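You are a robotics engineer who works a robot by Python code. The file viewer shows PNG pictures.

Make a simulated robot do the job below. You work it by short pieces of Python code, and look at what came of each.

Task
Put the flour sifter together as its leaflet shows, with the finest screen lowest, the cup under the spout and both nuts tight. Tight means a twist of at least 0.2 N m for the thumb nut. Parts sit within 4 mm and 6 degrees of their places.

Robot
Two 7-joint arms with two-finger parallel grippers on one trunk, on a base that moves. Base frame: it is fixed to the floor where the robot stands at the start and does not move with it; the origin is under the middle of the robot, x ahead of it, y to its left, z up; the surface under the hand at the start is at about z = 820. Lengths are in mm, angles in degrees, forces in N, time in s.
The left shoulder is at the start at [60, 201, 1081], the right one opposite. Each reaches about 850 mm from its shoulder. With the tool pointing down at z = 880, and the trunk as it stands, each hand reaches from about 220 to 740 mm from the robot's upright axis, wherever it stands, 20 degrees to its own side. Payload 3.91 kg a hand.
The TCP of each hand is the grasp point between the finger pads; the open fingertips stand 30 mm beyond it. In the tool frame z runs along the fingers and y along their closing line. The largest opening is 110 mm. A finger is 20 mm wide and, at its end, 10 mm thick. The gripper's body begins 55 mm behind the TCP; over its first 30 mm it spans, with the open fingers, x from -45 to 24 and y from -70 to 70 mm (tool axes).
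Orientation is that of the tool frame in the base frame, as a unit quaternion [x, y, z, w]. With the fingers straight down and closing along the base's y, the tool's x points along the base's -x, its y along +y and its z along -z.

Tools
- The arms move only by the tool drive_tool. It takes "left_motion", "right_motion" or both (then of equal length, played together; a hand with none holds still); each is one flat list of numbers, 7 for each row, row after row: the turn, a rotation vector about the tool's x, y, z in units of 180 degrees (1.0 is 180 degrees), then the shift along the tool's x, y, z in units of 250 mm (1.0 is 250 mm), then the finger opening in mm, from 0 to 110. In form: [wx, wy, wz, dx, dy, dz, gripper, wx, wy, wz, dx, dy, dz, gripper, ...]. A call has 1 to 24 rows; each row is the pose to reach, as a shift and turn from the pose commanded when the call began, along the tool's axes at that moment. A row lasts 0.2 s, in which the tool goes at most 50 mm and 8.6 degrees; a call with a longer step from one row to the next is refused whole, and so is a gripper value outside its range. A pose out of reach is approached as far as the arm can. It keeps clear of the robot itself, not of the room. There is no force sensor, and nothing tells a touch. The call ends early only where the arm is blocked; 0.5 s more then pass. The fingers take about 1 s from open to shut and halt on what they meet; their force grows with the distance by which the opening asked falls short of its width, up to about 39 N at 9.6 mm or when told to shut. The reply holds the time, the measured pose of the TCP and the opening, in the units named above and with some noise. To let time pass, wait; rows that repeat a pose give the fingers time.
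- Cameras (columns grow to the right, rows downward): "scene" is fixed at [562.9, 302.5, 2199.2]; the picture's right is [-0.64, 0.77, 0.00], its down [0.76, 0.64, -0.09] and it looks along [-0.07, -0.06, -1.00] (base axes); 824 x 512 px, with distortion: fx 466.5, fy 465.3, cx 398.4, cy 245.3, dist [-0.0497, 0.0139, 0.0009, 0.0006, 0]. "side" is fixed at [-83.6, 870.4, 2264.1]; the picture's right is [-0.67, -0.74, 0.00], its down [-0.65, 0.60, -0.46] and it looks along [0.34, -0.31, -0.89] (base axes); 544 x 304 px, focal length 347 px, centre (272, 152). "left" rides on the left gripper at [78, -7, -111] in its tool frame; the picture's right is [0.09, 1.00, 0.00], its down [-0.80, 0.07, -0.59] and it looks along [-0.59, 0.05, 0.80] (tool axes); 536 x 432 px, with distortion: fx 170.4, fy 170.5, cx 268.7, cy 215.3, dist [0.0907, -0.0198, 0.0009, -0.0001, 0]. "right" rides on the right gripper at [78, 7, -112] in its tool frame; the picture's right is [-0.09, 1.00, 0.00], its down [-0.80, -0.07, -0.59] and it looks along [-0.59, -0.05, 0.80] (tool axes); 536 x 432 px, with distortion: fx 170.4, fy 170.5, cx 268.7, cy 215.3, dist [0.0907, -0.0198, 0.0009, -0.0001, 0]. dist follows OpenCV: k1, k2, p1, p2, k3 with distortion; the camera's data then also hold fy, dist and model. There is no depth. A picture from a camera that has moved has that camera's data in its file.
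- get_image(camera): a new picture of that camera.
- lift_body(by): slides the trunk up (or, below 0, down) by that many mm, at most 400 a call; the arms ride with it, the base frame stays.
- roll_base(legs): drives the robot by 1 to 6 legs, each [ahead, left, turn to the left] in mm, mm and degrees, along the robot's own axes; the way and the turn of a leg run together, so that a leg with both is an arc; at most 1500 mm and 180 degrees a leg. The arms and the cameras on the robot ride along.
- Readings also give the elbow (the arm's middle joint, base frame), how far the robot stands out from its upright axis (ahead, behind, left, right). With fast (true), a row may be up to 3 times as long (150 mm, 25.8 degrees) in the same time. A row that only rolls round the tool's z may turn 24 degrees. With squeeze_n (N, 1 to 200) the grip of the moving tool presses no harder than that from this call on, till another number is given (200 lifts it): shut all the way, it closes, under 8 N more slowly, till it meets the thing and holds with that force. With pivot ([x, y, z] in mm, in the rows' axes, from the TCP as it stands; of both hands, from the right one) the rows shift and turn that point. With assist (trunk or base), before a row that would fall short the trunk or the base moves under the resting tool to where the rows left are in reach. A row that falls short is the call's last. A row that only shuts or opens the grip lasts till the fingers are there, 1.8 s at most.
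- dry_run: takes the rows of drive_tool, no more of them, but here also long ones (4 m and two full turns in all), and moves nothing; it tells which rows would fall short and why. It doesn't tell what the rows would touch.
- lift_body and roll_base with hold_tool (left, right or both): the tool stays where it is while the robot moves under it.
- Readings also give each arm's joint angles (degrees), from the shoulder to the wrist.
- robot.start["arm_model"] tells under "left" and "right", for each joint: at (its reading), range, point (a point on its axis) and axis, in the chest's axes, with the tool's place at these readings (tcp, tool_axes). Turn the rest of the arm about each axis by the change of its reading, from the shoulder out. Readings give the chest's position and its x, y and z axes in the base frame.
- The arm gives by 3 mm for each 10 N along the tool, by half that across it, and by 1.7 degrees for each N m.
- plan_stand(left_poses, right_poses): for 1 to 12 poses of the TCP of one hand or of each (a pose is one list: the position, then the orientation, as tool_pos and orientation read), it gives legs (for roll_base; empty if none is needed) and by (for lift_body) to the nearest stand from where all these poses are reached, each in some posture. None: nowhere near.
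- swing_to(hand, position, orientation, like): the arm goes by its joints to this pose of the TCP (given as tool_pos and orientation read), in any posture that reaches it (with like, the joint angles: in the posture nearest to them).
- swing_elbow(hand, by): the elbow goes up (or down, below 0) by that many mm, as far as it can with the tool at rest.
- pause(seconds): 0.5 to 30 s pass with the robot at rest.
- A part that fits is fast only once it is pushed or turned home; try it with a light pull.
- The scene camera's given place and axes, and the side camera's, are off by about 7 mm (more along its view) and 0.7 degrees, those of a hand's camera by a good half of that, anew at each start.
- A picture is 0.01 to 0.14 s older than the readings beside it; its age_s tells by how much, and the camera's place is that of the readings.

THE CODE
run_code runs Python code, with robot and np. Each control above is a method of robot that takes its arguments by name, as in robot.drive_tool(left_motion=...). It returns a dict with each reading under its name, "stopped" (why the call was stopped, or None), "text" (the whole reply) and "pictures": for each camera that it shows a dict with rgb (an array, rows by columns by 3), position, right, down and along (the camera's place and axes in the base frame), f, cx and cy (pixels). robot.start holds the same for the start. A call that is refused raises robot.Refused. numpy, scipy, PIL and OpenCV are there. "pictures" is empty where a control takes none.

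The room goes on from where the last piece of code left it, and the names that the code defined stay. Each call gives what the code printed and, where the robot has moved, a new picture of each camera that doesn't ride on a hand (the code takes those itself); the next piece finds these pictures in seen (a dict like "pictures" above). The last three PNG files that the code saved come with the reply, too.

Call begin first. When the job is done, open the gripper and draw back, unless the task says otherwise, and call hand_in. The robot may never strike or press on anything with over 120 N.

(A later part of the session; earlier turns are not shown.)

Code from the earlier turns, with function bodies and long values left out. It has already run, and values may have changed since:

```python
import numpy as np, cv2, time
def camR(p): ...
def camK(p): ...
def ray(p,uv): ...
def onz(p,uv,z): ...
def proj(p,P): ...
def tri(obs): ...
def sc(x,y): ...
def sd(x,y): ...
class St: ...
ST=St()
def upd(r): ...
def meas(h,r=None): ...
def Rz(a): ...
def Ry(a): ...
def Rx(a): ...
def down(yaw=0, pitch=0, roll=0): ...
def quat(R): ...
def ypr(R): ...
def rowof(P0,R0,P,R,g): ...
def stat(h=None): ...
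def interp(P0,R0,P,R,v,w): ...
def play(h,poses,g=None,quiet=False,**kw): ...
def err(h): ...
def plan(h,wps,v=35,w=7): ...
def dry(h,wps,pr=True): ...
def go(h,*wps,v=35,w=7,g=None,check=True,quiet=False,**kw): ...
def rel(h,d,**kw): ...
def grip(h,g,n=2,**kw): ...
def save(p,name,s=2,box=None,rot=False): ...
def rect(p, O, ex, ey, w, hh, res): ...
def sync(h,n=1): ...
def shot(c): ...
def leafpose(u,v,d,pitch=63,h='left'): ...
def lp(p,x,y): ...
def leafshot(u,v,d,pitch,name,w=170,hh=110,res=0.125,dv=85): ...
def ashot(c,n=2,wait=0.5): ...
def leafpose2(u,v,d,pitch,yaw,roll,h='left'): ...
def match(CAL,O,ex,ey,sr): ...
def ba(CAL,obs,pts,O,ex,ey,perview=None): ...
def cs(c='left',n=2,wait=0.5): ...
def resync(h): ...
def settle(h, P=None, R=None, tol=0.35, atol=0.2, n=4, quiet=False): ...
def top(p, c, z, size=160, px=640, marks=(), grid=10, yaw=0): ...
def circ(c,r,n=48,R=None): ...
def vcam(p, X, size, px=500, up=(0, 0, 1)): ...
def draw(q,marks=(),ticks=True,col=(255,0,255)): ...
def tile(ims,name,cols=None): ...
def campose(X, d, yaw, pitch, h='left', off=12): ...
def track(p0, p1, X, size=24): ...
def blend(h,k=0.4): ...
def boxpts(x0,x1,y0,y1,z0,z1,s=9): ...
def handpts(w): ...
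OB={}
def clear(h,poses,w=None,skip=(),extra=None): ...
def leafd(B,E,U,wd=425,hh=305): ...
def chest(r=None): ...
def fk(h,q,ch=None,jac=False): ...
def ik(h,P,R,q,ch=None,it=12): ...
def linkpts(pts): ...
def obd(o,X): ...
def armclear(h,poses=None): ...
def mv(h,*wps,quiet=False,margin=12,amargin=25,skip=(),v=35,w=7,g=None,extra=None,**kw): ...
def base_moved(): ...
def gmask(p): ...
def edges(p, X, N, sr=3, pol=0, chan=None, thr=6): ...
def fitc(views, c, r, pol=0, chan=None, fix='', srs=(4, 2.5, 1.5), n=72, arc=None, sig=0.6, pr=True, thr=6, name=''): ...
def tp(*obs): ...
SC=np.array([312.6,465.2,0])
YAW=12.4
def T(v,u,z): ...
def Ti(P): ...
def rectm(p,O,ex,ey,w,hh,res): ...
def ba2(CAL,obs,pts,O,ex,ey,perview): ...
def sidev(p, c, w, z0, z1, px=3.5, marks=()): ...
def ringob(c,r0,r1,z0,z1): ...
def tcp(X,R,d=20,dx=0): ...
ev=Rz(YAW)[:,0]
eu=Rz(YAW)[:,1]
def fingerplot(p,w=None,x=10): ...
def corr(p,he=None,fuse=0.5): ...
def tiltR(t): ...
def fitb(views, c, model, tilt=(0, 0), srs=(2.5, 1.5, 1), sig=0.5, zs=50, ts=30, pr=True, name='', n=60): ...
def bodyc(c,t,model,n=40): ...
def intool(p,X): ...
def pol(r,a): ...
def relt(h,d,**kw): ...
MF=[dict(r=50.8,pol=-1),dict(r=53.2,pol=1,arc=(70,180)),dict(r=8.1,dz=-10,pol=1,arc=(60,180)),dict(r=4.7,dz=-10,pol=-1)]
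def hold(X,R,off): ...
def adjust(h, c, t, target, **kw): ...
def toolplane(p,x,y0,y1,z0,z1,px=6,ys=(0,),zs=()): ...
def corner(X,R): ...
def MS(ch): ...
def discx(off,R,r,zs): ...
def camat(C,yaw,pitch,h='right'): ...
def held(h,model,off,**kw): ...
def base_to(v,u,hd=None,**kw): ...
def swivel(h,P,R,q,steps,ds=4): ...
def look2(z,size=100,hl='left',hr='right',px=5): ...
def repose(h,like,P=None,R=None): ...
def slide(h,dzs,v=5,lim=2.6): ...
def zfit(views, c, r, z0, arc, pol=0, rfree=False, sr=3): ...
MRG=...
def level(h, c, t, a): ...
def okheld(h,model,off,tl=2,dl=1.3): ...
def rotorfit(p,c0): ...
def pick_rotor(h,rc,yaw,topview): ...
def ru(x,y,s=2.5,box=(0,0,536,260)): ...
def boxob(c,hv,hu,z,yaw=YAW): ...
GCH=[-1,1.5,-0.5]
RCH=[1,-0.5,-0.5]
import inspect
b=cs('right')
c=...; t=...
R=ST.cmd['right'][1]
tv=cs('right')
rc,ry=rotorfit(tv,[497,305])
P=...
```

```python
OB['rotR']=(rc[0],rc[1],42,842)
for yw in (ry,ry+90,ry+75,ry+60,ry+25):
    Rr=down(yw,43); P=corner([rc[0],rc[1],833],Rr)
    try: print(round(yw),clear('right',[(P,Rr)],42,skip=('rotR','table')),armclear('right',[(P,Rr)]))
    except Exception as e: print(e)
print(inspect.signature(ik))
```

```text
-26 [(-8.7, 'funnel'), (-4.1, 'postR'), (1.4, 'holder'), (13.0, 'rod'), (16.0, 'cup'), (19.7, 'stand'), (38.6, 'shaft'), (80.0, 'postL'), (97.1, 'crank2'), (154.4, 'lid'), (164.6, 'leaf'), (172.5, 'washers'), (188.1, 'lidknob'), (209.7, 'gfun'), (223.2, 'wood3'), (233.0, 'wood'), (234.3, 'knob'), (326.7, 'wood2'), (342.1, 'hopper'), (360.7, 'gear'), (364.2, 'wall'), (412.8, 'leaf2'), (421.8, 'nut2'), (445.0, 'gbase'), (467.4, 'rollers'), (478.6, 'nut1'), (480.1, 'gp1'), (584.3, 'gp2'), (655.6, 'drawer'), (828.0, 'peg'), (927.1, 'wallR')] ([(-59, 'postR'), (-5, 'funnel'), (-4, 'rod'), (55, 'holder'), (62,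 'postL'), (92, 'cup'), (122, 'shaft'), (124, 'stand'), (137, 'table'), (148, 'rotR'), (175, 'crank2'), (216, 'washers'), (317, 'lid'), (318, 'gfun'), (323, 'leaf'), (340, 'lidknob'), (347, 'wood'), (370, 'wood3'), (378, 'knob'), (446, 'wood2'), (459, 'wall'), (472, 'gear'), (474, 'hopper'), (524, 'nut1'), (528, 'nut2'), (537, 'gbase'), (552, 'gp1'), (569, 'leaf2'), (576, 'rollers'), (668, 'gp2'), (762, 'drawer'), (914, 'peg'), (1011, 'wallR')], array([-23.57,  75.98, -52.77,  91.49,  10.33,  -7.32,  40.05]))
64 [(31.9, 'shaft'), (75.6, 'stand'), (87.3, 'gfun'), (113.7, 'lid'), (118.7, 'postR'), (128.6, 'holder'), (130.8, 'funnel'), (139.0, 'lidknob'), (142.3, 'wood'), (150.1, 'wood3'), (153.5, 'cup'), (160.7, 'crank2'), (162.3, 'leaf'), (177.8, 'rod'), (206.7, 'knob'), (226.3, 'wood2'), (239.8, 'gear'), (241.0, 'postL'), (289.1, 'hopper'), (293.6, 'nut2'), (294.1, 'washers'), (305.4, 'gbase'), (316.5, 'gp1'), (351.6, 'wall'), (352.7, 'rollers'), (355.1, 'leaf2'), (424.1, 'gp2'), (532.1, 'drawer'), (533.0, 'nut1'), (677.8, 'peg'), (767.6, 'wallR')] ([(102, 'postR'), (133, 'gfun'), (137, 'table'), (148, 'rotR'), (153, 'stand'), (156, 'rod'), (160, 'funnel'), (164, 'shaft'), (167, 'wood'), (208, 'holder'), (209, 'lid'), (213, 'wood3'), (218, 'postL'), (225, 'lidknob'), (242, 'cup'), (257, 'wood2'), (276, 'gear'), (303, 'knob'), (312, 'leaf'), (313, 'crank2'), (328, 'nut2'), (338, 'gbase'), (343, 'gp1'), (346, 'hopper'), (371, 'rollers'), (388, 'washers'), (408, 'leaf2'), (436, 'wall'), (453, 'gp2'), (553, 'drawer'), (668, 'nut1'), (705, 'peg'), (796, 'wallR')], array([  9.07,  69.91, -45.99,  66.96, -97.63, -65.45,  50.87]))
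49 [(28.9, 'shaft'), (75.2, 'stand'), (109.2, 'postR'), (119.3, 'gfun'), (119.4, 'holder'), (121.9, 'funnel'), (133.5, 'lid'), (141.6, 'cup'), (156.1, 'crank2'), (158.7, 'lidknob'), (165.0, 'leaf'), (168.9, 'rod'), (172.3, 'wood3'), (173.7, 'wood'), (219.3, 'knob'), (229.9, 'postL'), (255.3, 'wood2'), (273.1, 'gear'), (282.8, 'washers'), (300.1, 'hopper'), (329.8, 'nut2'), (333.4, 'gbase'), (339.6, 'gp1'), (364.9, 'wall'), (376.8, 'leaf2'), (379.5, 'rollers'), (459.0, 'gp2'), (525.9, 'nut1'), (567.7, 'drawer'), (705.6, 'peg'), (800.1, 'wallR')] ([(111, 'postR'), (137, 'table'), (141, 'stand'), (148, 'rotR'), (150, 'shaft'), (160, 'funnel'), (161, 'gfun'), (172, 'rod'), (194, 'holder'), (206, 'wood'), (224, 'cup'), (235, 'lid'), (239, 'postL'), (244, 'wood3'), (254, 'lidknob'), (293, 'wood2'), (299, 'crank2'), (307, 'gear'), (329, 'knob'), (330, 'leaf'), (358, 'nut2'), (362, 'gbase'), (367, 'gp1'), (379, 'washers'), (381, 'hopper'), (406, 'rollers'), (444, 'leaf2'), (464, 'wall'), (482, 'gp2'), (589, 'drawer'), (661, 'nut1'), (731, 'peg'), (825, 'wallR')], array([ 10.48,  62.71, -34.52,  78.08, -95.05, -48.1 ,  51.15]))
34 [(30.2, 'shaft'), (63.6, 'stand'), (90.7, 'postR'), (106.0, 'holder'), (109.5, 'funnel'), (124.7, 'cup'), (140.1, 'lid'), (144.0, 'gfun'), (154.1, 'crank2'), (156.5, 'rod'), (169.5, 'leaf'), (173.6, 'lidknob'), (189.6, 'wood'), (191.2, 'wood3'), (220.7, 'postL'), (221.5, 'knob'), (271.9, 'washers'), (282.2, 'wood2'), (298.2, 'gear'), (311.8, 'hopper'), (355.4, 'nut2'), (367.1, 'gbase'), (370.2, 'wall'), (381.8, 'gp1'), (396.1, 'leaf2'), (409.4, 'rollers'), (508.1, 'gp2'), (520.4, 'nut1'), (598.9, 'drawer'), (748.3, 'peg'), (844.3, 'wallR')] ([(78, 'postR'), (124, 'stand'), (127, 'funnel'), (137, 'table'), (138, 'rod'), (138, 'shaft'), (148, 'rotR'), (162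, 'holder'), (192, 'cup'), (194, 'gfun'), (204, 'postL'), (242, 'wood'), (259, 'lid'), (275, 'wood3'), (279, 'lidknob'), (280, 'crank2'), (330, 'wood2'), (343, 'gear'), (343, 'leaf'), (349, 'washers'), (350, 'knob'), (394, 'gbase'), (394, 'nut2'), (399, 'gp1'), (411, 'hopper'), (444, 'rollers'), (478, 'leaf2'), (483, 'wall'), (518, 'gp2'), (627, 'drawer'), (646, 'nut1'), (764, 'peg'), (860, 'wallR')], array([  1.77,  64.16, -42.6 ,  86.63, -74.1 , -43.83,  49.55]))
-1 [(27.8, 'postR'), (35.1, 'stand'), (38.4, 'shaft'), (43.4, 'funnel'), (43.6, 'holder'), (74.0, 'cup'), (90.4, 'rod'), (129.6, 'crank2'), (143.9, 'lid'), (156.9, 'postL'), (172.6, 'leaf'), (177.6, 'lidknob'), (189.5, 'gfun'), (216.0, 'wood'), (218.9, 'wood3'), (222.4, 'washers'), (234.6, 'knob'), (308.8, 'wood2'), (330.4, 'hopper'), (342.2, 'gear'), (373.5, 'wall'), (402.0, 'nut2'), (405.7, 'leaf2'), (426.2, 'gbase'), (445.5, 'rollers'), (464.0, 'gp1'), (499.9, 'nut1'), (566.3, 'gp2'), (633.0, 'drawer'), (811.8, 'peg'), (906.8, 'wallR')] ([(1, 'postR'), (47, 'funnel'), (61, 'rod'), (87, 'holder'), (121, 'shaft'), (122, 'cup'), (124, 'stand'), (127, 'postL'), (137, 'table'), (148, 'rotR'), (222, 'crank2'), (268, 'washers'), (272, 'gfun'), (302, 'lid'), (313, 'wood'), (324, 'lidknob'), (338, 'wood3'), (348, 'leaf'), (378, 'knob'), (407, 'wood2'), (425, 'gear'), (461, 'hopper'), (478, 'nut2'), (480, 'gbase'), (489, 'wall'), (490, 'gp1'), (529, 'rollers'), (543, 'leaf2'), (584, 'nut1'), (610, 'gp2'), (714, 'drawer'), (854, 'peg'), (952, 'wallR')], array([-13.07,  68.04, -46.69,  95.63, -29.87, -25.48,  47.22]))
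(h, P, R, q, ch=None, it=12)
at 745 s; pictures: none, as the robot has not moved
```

```python
yw=ry+90
R1=down(35,25); R2=down(yw,43)
mv('right',(np.array([515,295,930.]),R1),(corner([rc[0],rc[1],885],R2),R2),g=42)
Rr=pick_rotor('right',rc,yw,tv)
```

```text
right at [494.6 296.6 912.8] ypr [63.56 43.04  0.41] dP [-0.36  0.9  -0.96] dR [0.17 0.25 0.23] w 42.3 q [46, 58, 31, 70, 0, 42, -89]
right at [495.8 296.  881.3] ypr [63.56 43.04  0.41] dP [0.84 0.3  0.54] dR [0.17 0.25 0.23] w 42.3 q [47, 62, 31, 68, 0, 40, -91]
 c [500.62 307.62 841.29] tilt [ 0. -0.] n 42 med 0.11
[17.53 -0.55 37.87]
right at [497.4 296.9 861.6] ypr [63.56 43.04  0.41] dP [1.72 1.44 0.  ] dR [0.1  0.15 0.14] w 42.3 q [47, 65, 30, 66, -1, 40, -92]
right at [497.6 296.7 861.7] ypr [63.73 42.72 -0.18] dP [1.92 1.24 0.1 ] dR [-0.37 -0.09 -0.09] w 23.5 q [47, 65, 30, 67, -1, 40, -92]
right at [497.3 295.9 887.6] ypr [63.8  42.76 -0.1 ] dP [1.62 0.44 1.  ] dR [-0.32 -0.06  0.03] w 23.5 q [46, 62, 31, 68, -1, 41, -91]
at 755 s; pictures: scene, side, a.png
```

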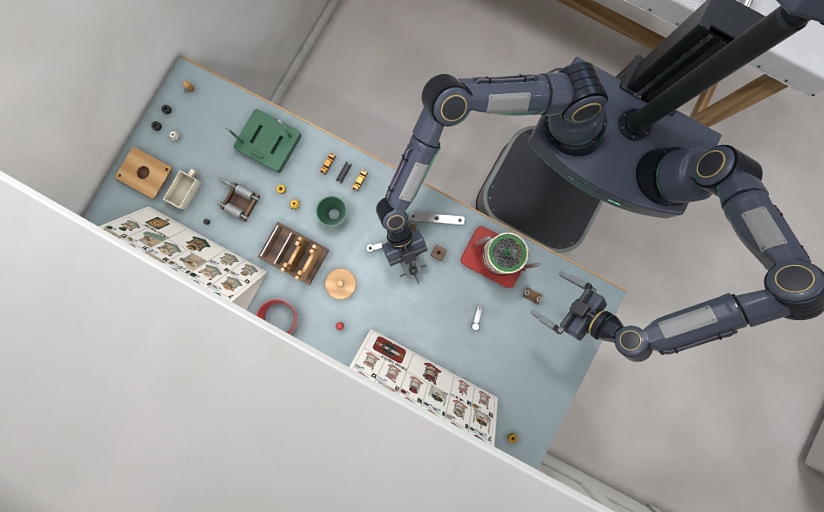

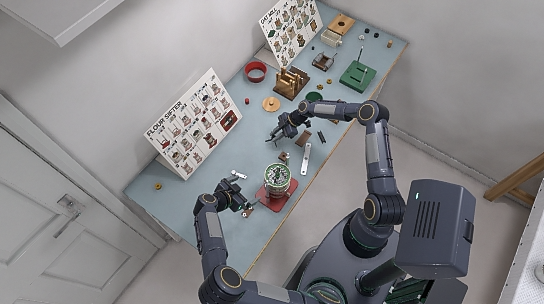

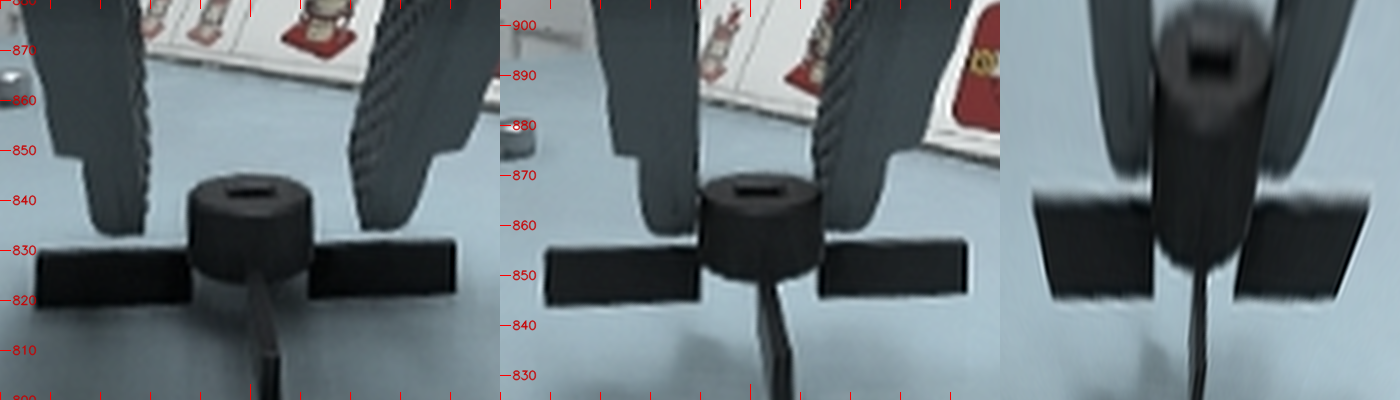

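```python
OB.pop('rotR',None)
a=cs('right'); P,R=a['tool']
c1,_=fitc([a],P+R@[4.2,0,23.8],12.4,pol=-1,arc=(100,180),fix='zr',n=48,srs=(2,1.2)); print(intool(a,c1))
offR=np.array([4.2,0,23.8])
Ri=down(YAW,43); Rm=down(45,43)
mv('left',camat(T(70,290,1085),YAW-100,62,'left'))
mv('right',hold([rc[0]-10,rc[1]-10,1000],Rr,offR),hold(T(60,-140,1135),Rm,offR),hold(T(0,-40,1135),Ri,offR),hold(T(0,0,1125),Ri,offR))
rel('right',[0,0,-23],v=8)
a,b,ims=look2(1080,100); tile(ims,'a')
```

```text
c [503.62 308.17 866.38] D 24.8 n [14] med 0.07 off 0.0
[ 3.17 -0.6  24.75]
left at [ 330.9  629.5 1102.8] ypr [-87.39  62.2   -0.25] dP [-0.43  0.25  1.04] dR [-0.21  0.11 -0.01] w 110.3 q [18, 48, 35, 84, 20, 58, -101]
right at [ 299.6  461.8 1143.6] ypr [12.56 43.22  0.09] dP [-0.15 -0.57 -1.67] dR [ 0.11 -0.21  0.22] w 23.5 q [7, 7, 32, 126, -75, 34, 74]
right at [ 299.1  462.9 1120.6] ypr [12.56 43.22  0.09] dP [-0.59  0.76 -1.  ] dR [ 0.07 -0.12  0.13] w 23.5 q [7, 10, 30, 128, -84, 33, 83]
at 764 s; pictures: scene, side, a.png
```

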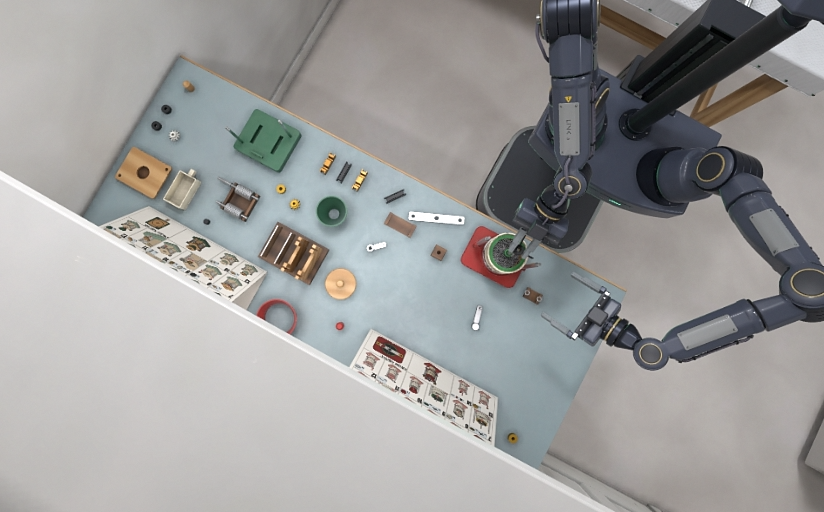

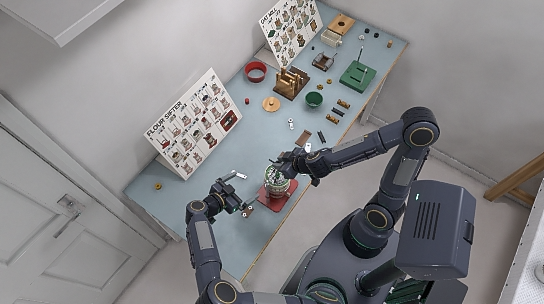

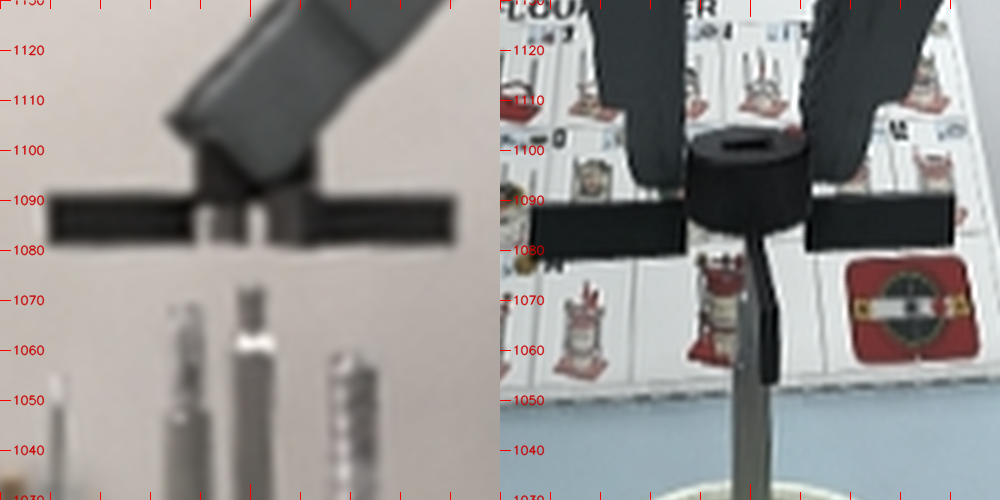

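```python
rel('right',0.7*ev-0.8*eu+[0,0,-13],v=4)
a,b,ims=look2(1070,100); tile(ims,'a')
```

```text
right at [ 300.7  462.1 1108. ] ypr [12.48 43.22 -0.  ] dP [ 0.16  0.59 -0.6 ] dR [ 0.   -0.13 -0.01] w 23.5 q [7, 12, 29, 129, -89, 33, 88]
at 766 s; pictures: scene, side, a.png
```

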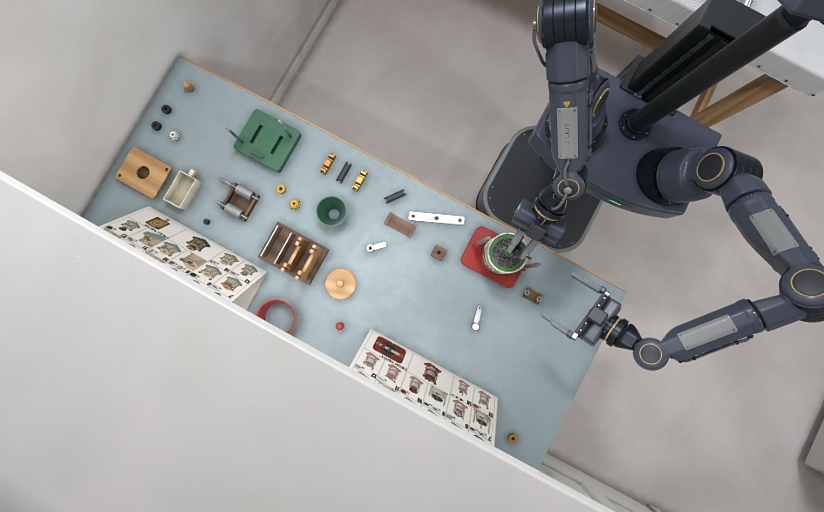

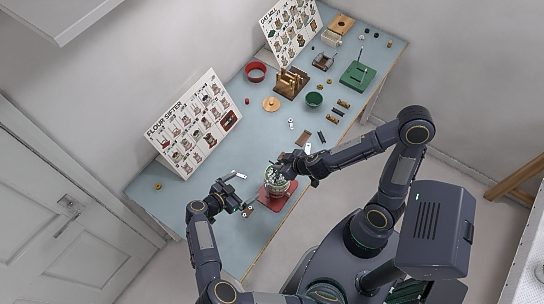

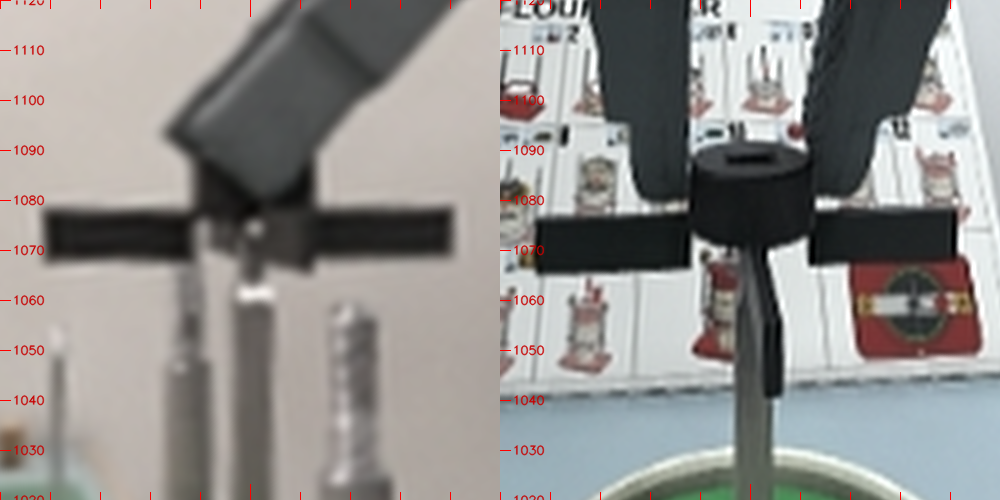

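```python
rel('right',-0.4*eu+[0,0,-13],v=4)
a0,b0,i0=look2(1060,80)
rel('right',[0,0,-6],v=1.5)
a1,b1,i1=look2(1060,80)
tile(i0+i1,'a',2)
```

```text
right at [ 301.1  462.3 1094.5] ypr [12.56 43.22  0.09] dP [ 0.47  1.18 -1.1 ] dR [ 0.07 -0.12  0.13] w 23.5 q [7, 14, 29, 130, -95, 33, 93]
right at [ 299.9  463.2 1089.7] ypr [12.48 43.22 -0.  ] dP [-0.73  2.08  0.1 ] dR [ 0.   -0.13 -0.01] w 23.5 q [7, 15, 28, 130, -97, 33, 95]
at 769 s; pictures: scene, side, a.png
```

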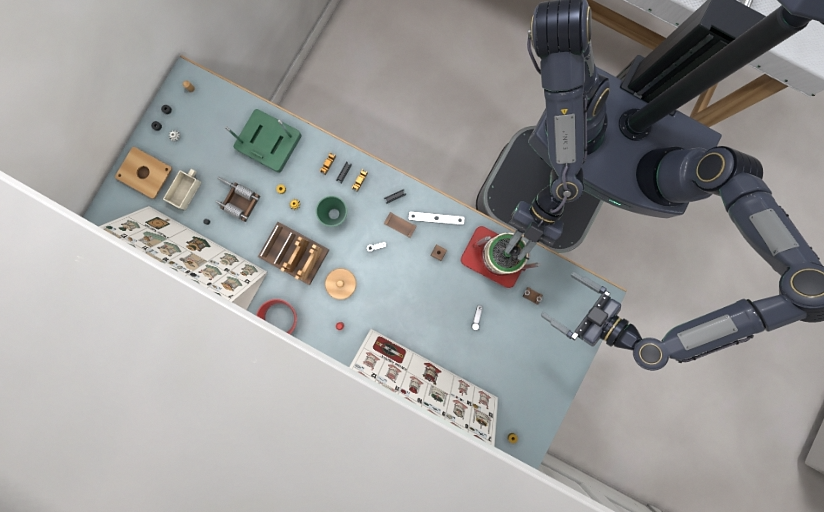

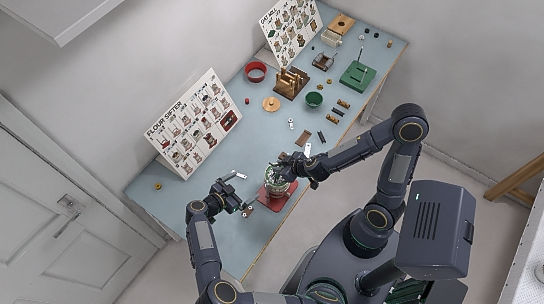

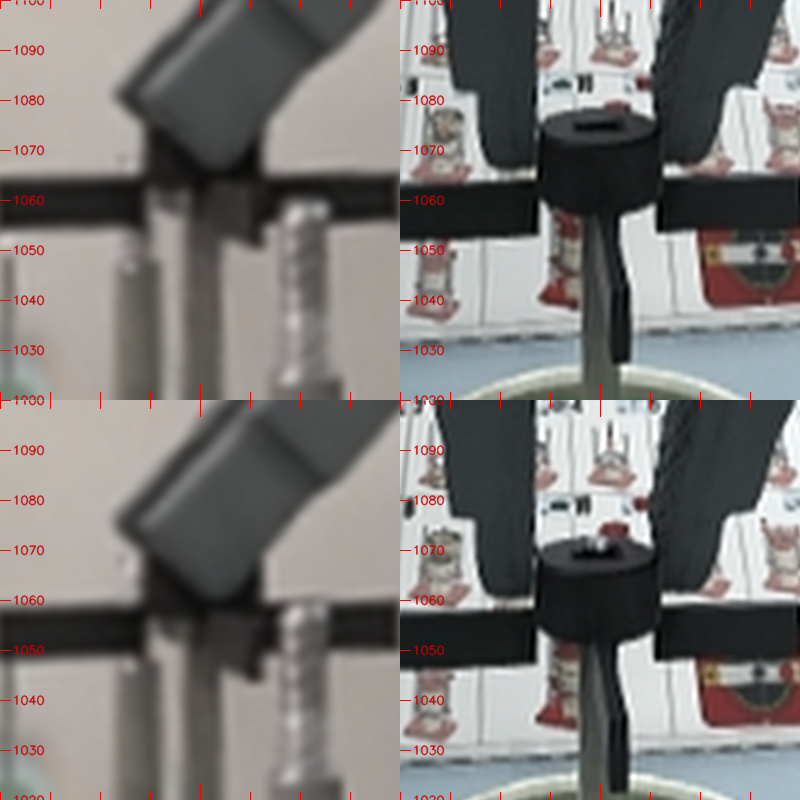

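```python
ok=slide('right',[-4,-5],v=2)
a0,b0,i0=look2(1050,80)
if ok: ok=slide('right',[-12,-14,-14],v=4)
mv('left',camat(T(70,280,1065),YAW-100,50,'left'))
a1,b1,i1=look2(1015,80)
tile(i0+i1,'a',2); print(Ti(ST.cmd['right'][0]+ST.cmd['right'][1]@offR))
```

```text
right at [ 300.4  462.1 1085.2] ypr [12.56 43.22  0.09] dP [-0.23  0.98 -0.4 ] dR [ 0.07 -0.12  0.13] w 23.5 q [7, 15, 28, 131, -99, 34, 97]
right at [ 300.6  463.2 1079.8] ypr [12.42 43.23  0.14] dP [-0.03  2.08 -0.8 ] dR [ 0.11 -0.12  0.03] w 23.5 q [7, 16, 28, 131, -101, 34, 99]
right at [ 300.   462.7 1067.9] ypr [12.56 43.22  0.09] dP [-0.63  1.58 -0.7 ] dR [ 0.07 -0.12  0.13] w 23.5 q [7, 18, 28, 132, -106, 35, 103]
right at [ 301.   462.  1053.5] ypr [12.56 43.22  0.09] dP [ 0.37  0.88 -1.1 ] dR [ 0.07 -0.12  0.13] w 23.5 q [8, 21, 27, 132, -112, 36, 108]
right at [ 300.5  461.8 1040.2] ypr [12.56 43.22  0.09] dP [-0.13  0.68 -0.4 ] dR [ 0.07 -0.12  0.13] w 23.5 q [9, 24, 27, 133, -117, 37, 112]
left at [ 333.   619.4 1052.1] ypr [-87.83  49.8    0.33] dP [-0.5   0.46 -1.3 ] dR [ 0.21 -0.21  0.02] w 110.3 q [10, 49, 28, 85, 12, 52, -96]
[   0.62   -1.38 1020.35]
at 776 s; pictures: scene, side, a.png
```

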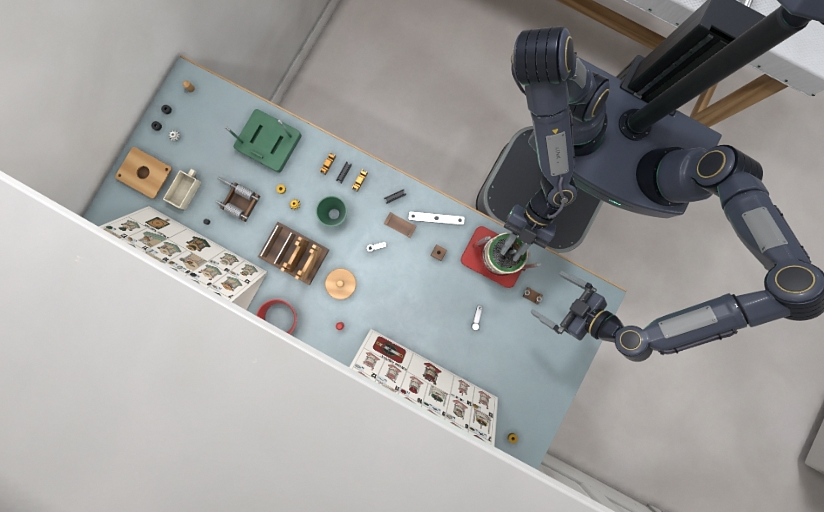

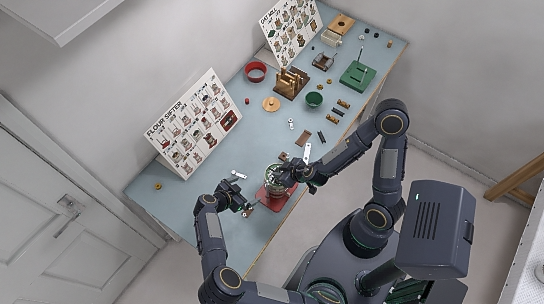

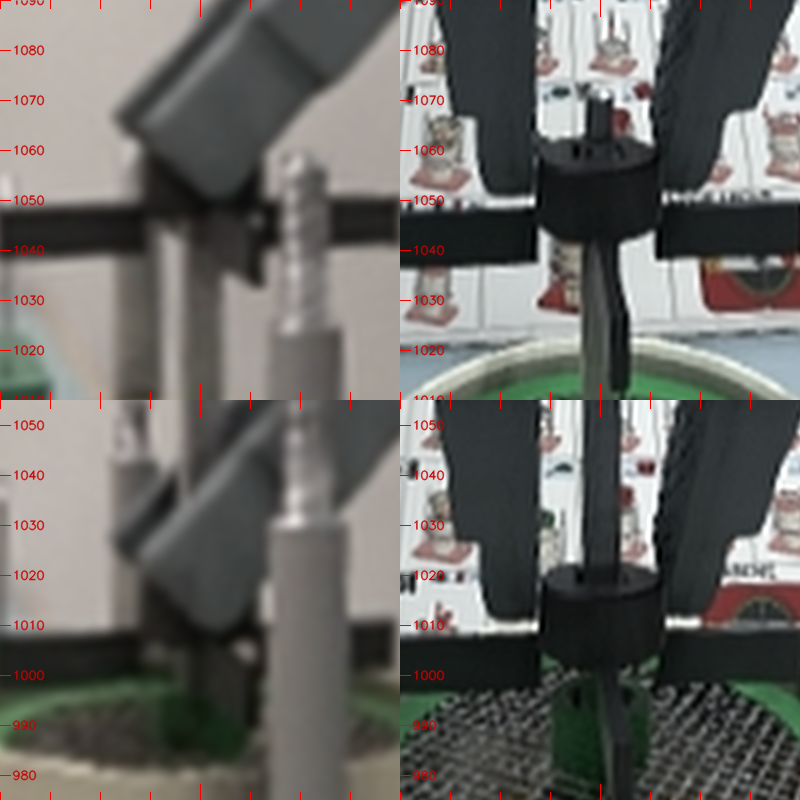

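```python
slide('right',[-5,-3.5],v=2)
a0,b0,i0=look2(1010,80)
grip('right',42)
P,R=ST.cmd['right']; go('right',(P-R[:,2]*35+[0,0,10],R),v=10)
a1,b1,i1=look2(1010,80)
tile(i0+i1,'a',2)
P,R=ST.cmd['right']; go('right',(P-R[:,2]*50+[0,0,60],R),v=25)
```

```text
right at [ 299.5  461.1 1035.1] ypr [12.56 43.22  0.09] dP [-1.13 -0.02 -0.5 ] dR [ 0.07 -0.12  0.13] w 23.5 q [9, 25, 27, 133, -119, 38, 114]
right at [ 300.4  460.9 1032.3] ypr [12.45 43.07  0.02] dP [-0.23 -0.22  0.2 ] dR [-0.01  0.02 -0.02] w 23.5 q [9, 25, 27, 134, -120, 38, 114]
right at [ 300.   461.3 1032.8] ypr [12.56 43.22  0.09] dP [-0.63  0.18  0.7 ] dR [ 0.07 -0.12  0.13] w 41.8 q [9, 25, 27, 134, -119, 38, 114]
right at [ 277.2  457.2 1065.9] ypr [12.56 43.22  0.09] dP [-0.09  1.26 -1.76] dR [ 0.07 -0.12  0.13] w 41.8 q [7, 16, 29, 136, -108, 35, 107]
right at [ 243.3  450.1 1163.8] ypr [12.56 43.22  0.09] dP [-0.64  1.56 -0.38] dR [ 0.07 -0.12  0.13] w 41.8 q [4, -6, 32, 132, -61, 34, 66]
at 783 s; pictures: scene, side, a.png
```

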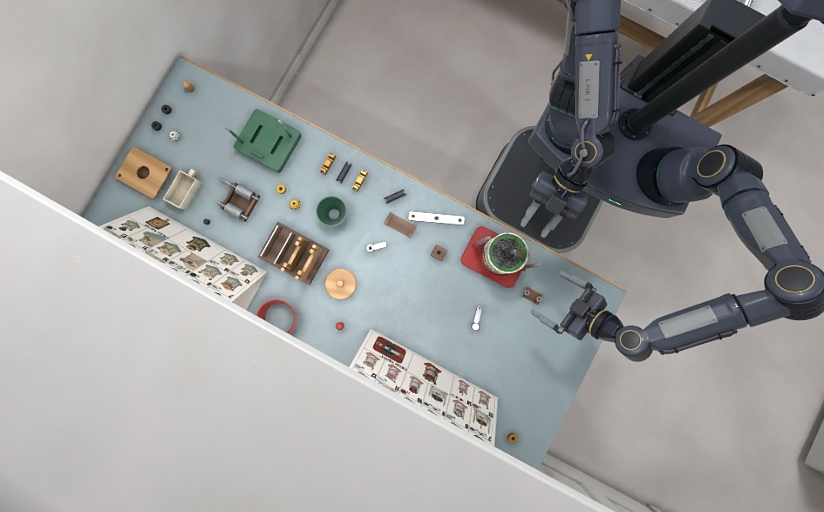

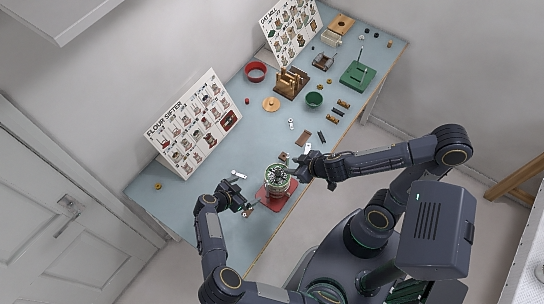

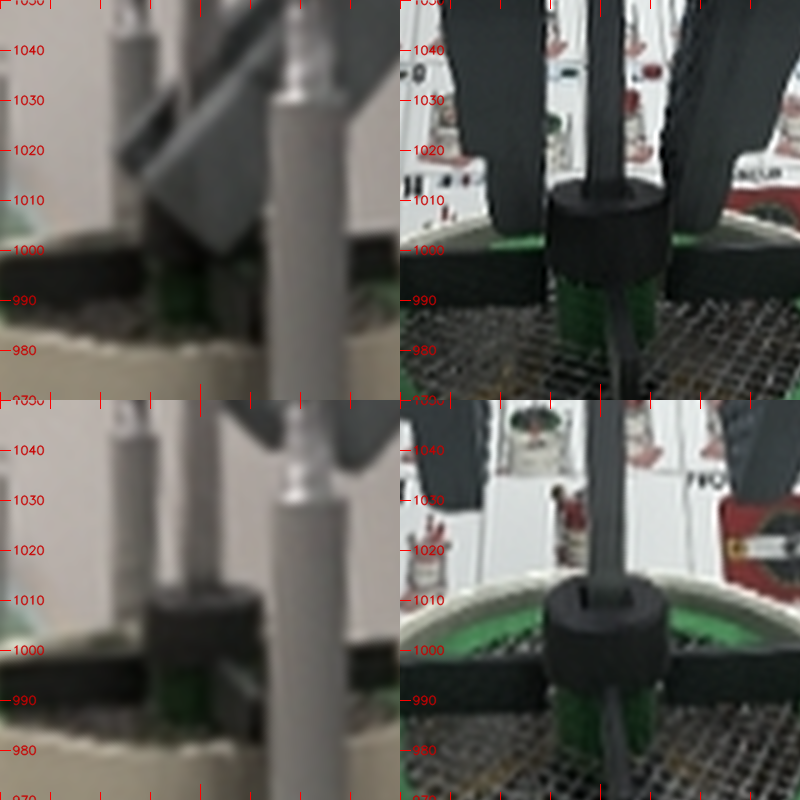

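```python
print(ST.r.keys())
print({k:v for k,v in ST.r.items() if 'stand' in k or 'trunk' in k or 'chest' in k})
mv('left',(T(-20,330,1200),down(YAW-40,45)))
mv('right',(T(-70,-80,1200),down(YAW,43)))
base_to(-465,-300)
b=cs('right'); a=cs('left',wait=0); tile([a['rgb'],b['rgb']],'a')
```

```text
dict_keys(['stopped', 'text', 'time_s', 'left_tool_pos', 'left_orientation', 'left_width', 'left_joint angles', 'left_elbow', 'right_tool_pos', 'right_orientation', 'right_width', 'right_joint angles', 'right_elbow', "right joints allow a turn about the tool's z of", 'trunk travel left (down, up)', 'robot x, y, heading', 'stands out', 'chest position', 'chest axes', 'pictures'])
{'trunk travel left (down, up)': [-580.0, 10.0], 'stands out': [592.0, 287.0, 399.0, 387.0], 'chest position': [-167.9, 516.6, 1136.4], 'chest axes': [[0.9804, 0.1973, -0.0015], [-0.1973, 0.9804, 0.0001], [0.0015, 0.0003, 1.0]]}
left at [ 220.3  780.7 1200.6] ypr [-27.44  44.99  -0.29] dP [-1.9  -2.51  0.6 ] dR [-0.18  0.1  -0.05] w 110.3 q [23, -5, 22, 116, 21, 36, -59]
right at [ 260.8  373.2 1198.6] ypr [12.56 43.22  0.09] dP [-0.61  1.17 -1.4 ] dR [ 0.11 -0.21  0.22] w 41.8 q [2, -16, 13, 127, -37, 32, 28]
legs [[6.5, -451.2, 0.0]] None
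base v,u [-465.14 -296.13] hd 11.3
left P [ 314.1  343.7 1200.1] ypr [-27.32  44.93  -0.22] w 110.3 q [23.1, -5.1, 22.4, 116.3, 20.9, 36.2, -58.8]
right P [ 357.2  -64.8 1199.2] ypr [12.71 43.22  0.03] w 41.8 q [1.7, -15.7, 12.7, 127.4, -36.9, 31.8, 28.2]
elbows [-424.6     7.96 1457.6 ] [-498.62 -607.19 1444.3 ]
at 792 s; pictures: scene, side, a.png
```

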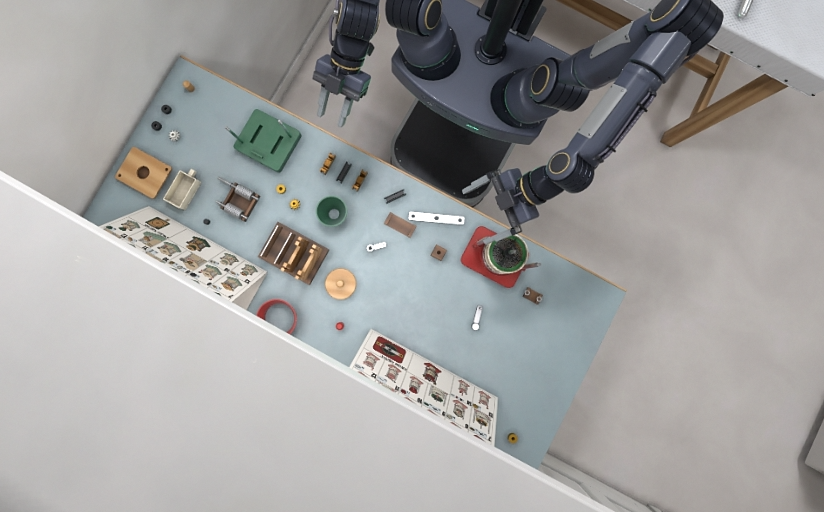

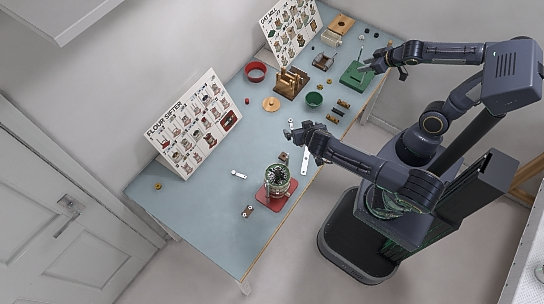

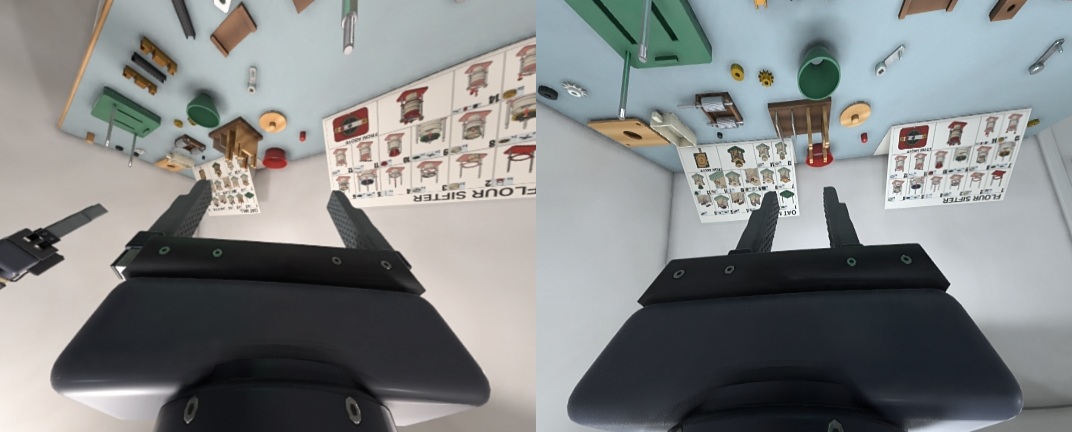

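```python
s=seen['side']; im=cv2.resize(s['rgb'][:110,:160],None,fx=6,fy=6,interpolation=cv2.INTER_CUBIC); tile([im],'a')
def rayside(uv):
    d=np.array(s['along'])+np.array(s['right'])*(uv[0]-s['cx'])/s['f']+np.array(s['down'])*(uv[1]-s['cy'])/s['f']; return np.array(s['position']),d
for uv in [(18,50),(100,0),(10,43),(0,20)]:
    o,d=rayside(uv)
    for vv in (550,250):
        k=(vv-Ti(o)[0])/(d@ev); print(uv,Ti(o+k*d))
```

```text
(18, 50) [ 550.    339.17 1634.76]
(18, 50) [ 250.    389.17 1856.89]
(100, 0) [ 550.     91.84 1613.95]
(100, 0) [ 250.    229.14 1843.43]
(10, 43) [ 550.    342.04 1659.92]
(10, 43) [ 250.    391.02 1873.18]
(0, 20) [ 550.    325.01 1715.06]
(0, 20) [ 250.    380.01 1908.85]
at 792 s; pictures: a.png
```

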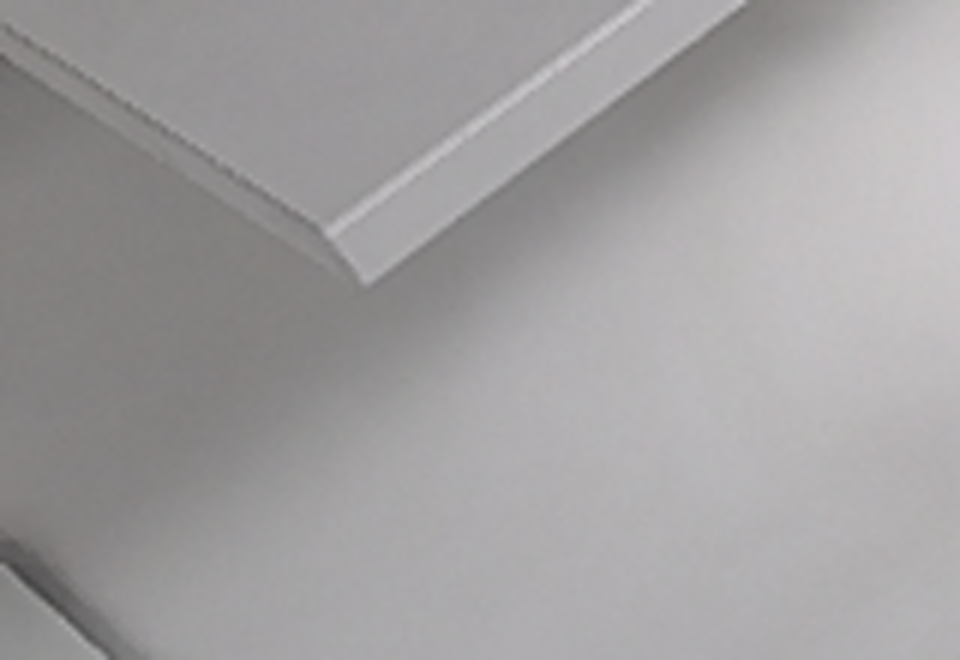

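```python
mv('left',(T(-60,0,1200),down(YAW,45)))
base_to(-325,-300)
HC=np.array([860.7,99.7,871])
mv('right',campose([HC[0],HC[1],860],250,YAW,15,'right',off=15))
h1=cs('right')
mv('right',campose([HC[0],HC[1],860],260,YAW-35,35,'right',off=15))
h2=cs('right')
tile([h1['rgb'],h2['rgb']],'a'); tile([top(h1,HC,871,160,560,yaw=YAW),sidev(h2,HC,160,780,940,3.5)],'b')
```

```text
left at [ 255.5  451.  1200. ] ypr [12.21 44.92 -0.08] dP [ 1.5  -1.32  0.  ] dR [-0.07  0.06 -0.25] w 110.3 q [41, -21, 26, 125, 9, 26, -27]
legs [[140.2, -1.2, 0.0]] None
base v,u [-323.22 -297.02] hd 11.4
left P [ 393.4  478.3 1202.1] ypr [12.21 45.03 -0.09] w 110.3 q [41.3, -20.8, 26.0, 124.8, 9.1, 25.7, -26.8]
right P [ 494.   -36.6 1198.3] ypr [12.71 43.22  0.03] w 41.8 q [1.7, -15.7, 12.7, 127.4, -36.9, 31.8, 28.2]
elbows [-348.03  -59.66 1461.4 ] [-358.05 -610.97 1442.7 ]
right at [843.8  87.6 985.6] ypr [12.37 14.92  0.12] dP [ 1.78 -0.82 -2.91] dR [0.09 0.1  0.  ] w 41.8 q [-4, 85, 17, 3, -38, 78, 3]
right at [791.5 119.7 982.2] ypr [-22.59  35.15  -0.1 ] dP [-0.93 -0.84  2.08] dR [-0.14 -0.11 -0.05] w 41.8 q [-16, 67, -6, 56, -55, 49, 78]
at 804 s; pictures: scene, side, a.png, b.png
```

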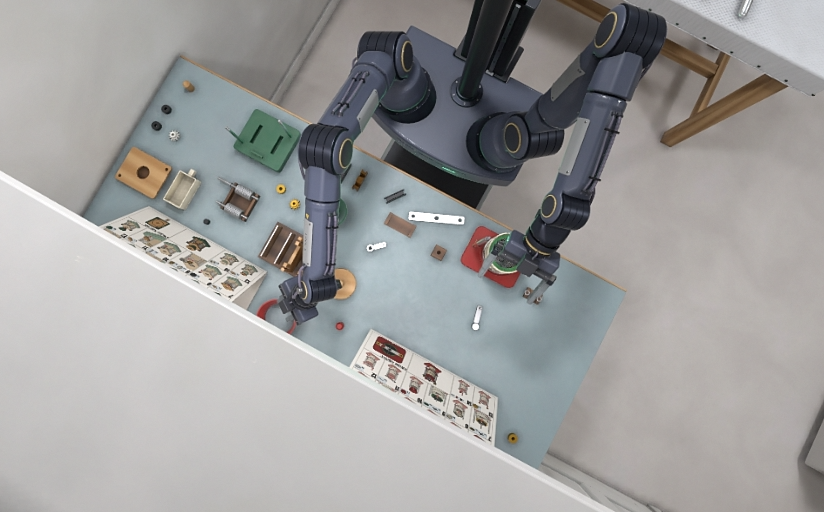

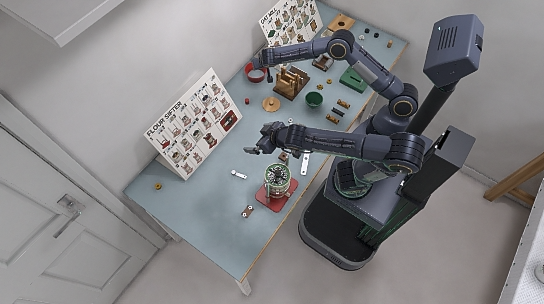

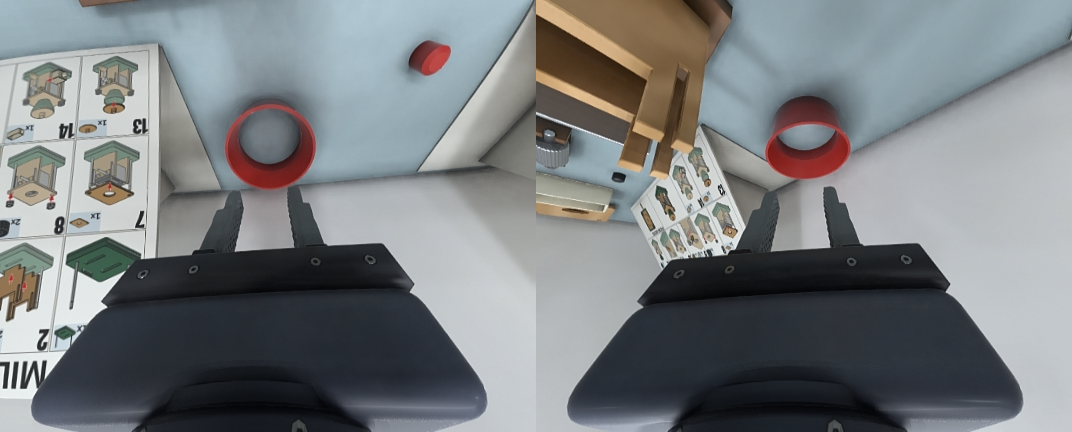

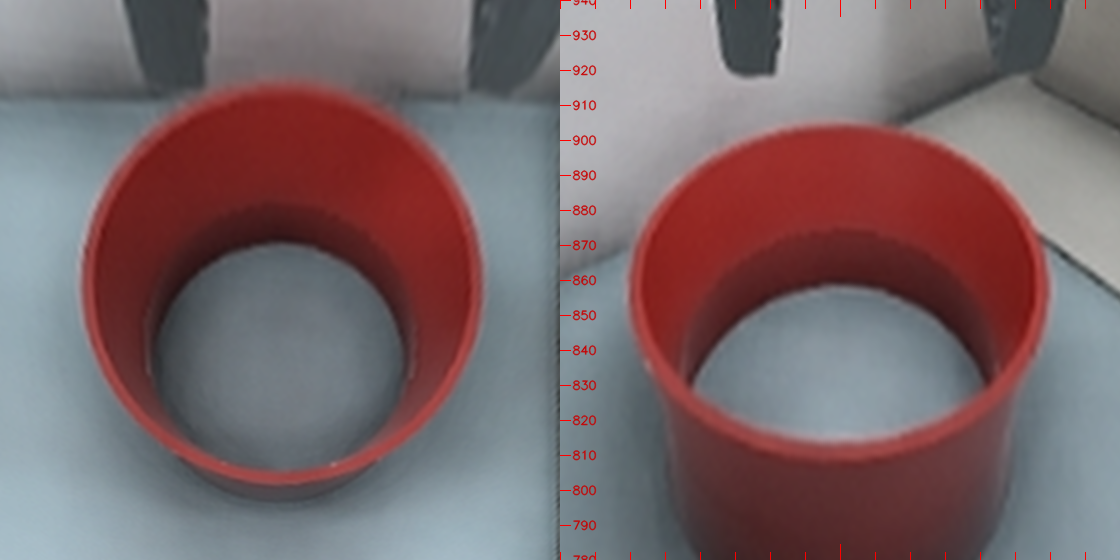

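```python
print(RCH, MRG, MF)
c,r=fitc([h1,h2],HC,57.5,pol=1,chan=RCH,arc=(70,180),srs=(4,2,1.2))
print(Ti(c))
HC=np.array(c)
print('foot inner far (z,r)',zfit([h1,h2],HC,45,820,(110,180),pol=0,rfree=True)+[HC[2],0])
print('kink (z,r)',zfit([h1,h2],HC,45,838,(120,180),pol=0,rfree=True)+[HC[2],0])
print('foot outer near (z,r)',zfit([h2],HC,48.3,820,(0,60),pol=0,rfree=False)+[HC[2],0])
print('rim inner near',zfit([h1,h2],HC,54.5,871,(0,60),pol=0,rfree=True,sr=1.5)+[HC[2],0])
cir=lambda z,r:np.array([[HC[0],HC[1],z]+pol(r,a) for a in range(0,360,15)])
tile([sidev(h,HC,160,760,920,4,marks=[cir(HC[2],57.5),cir(840,45),cir(820,45),cir(820,48.3)]) for h in (h1,h2)],'a')
```

```text
[1, -0.5, -0.5] [{'r': 52.95, 'pol': 1}, {'r': 44.66, 'dz': -11, 'pol': -1, 'arc': (80, 180), 'thr': 4}, {'r': 52.95, 'dz': -14.9, 'pol': 1, 'arc': (0, 60), 'thr': 4}, {'r': 48.3, 'dz': -40, 'pol': 0, 'arc': (0, 70), 'thr': 4}] [{'r': 50.8, 'pol': -1}, {'r': 53.2, 'pol': 1, 'arc': (70, 180)}, {'r': 8.1, 'dz': -10, 'pol': 1, 'arc': (60, 180)}, {'r': 4.7, 'dz': -10, 'pol': -1}]
 c [861.17  99.45 869.72] D 115.6 n [43, 44] med 0.06 off 0.3
[ 457.23 -475.01  869.72]
foot inner far (z,r) [821.95  43.78]
kink (z,r) [841.96  43.32]
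foot outer near (z,r) [822.04  48.3 ]
rim inner near [869.99  54.43]
at 804 s; pictures: a.png
```

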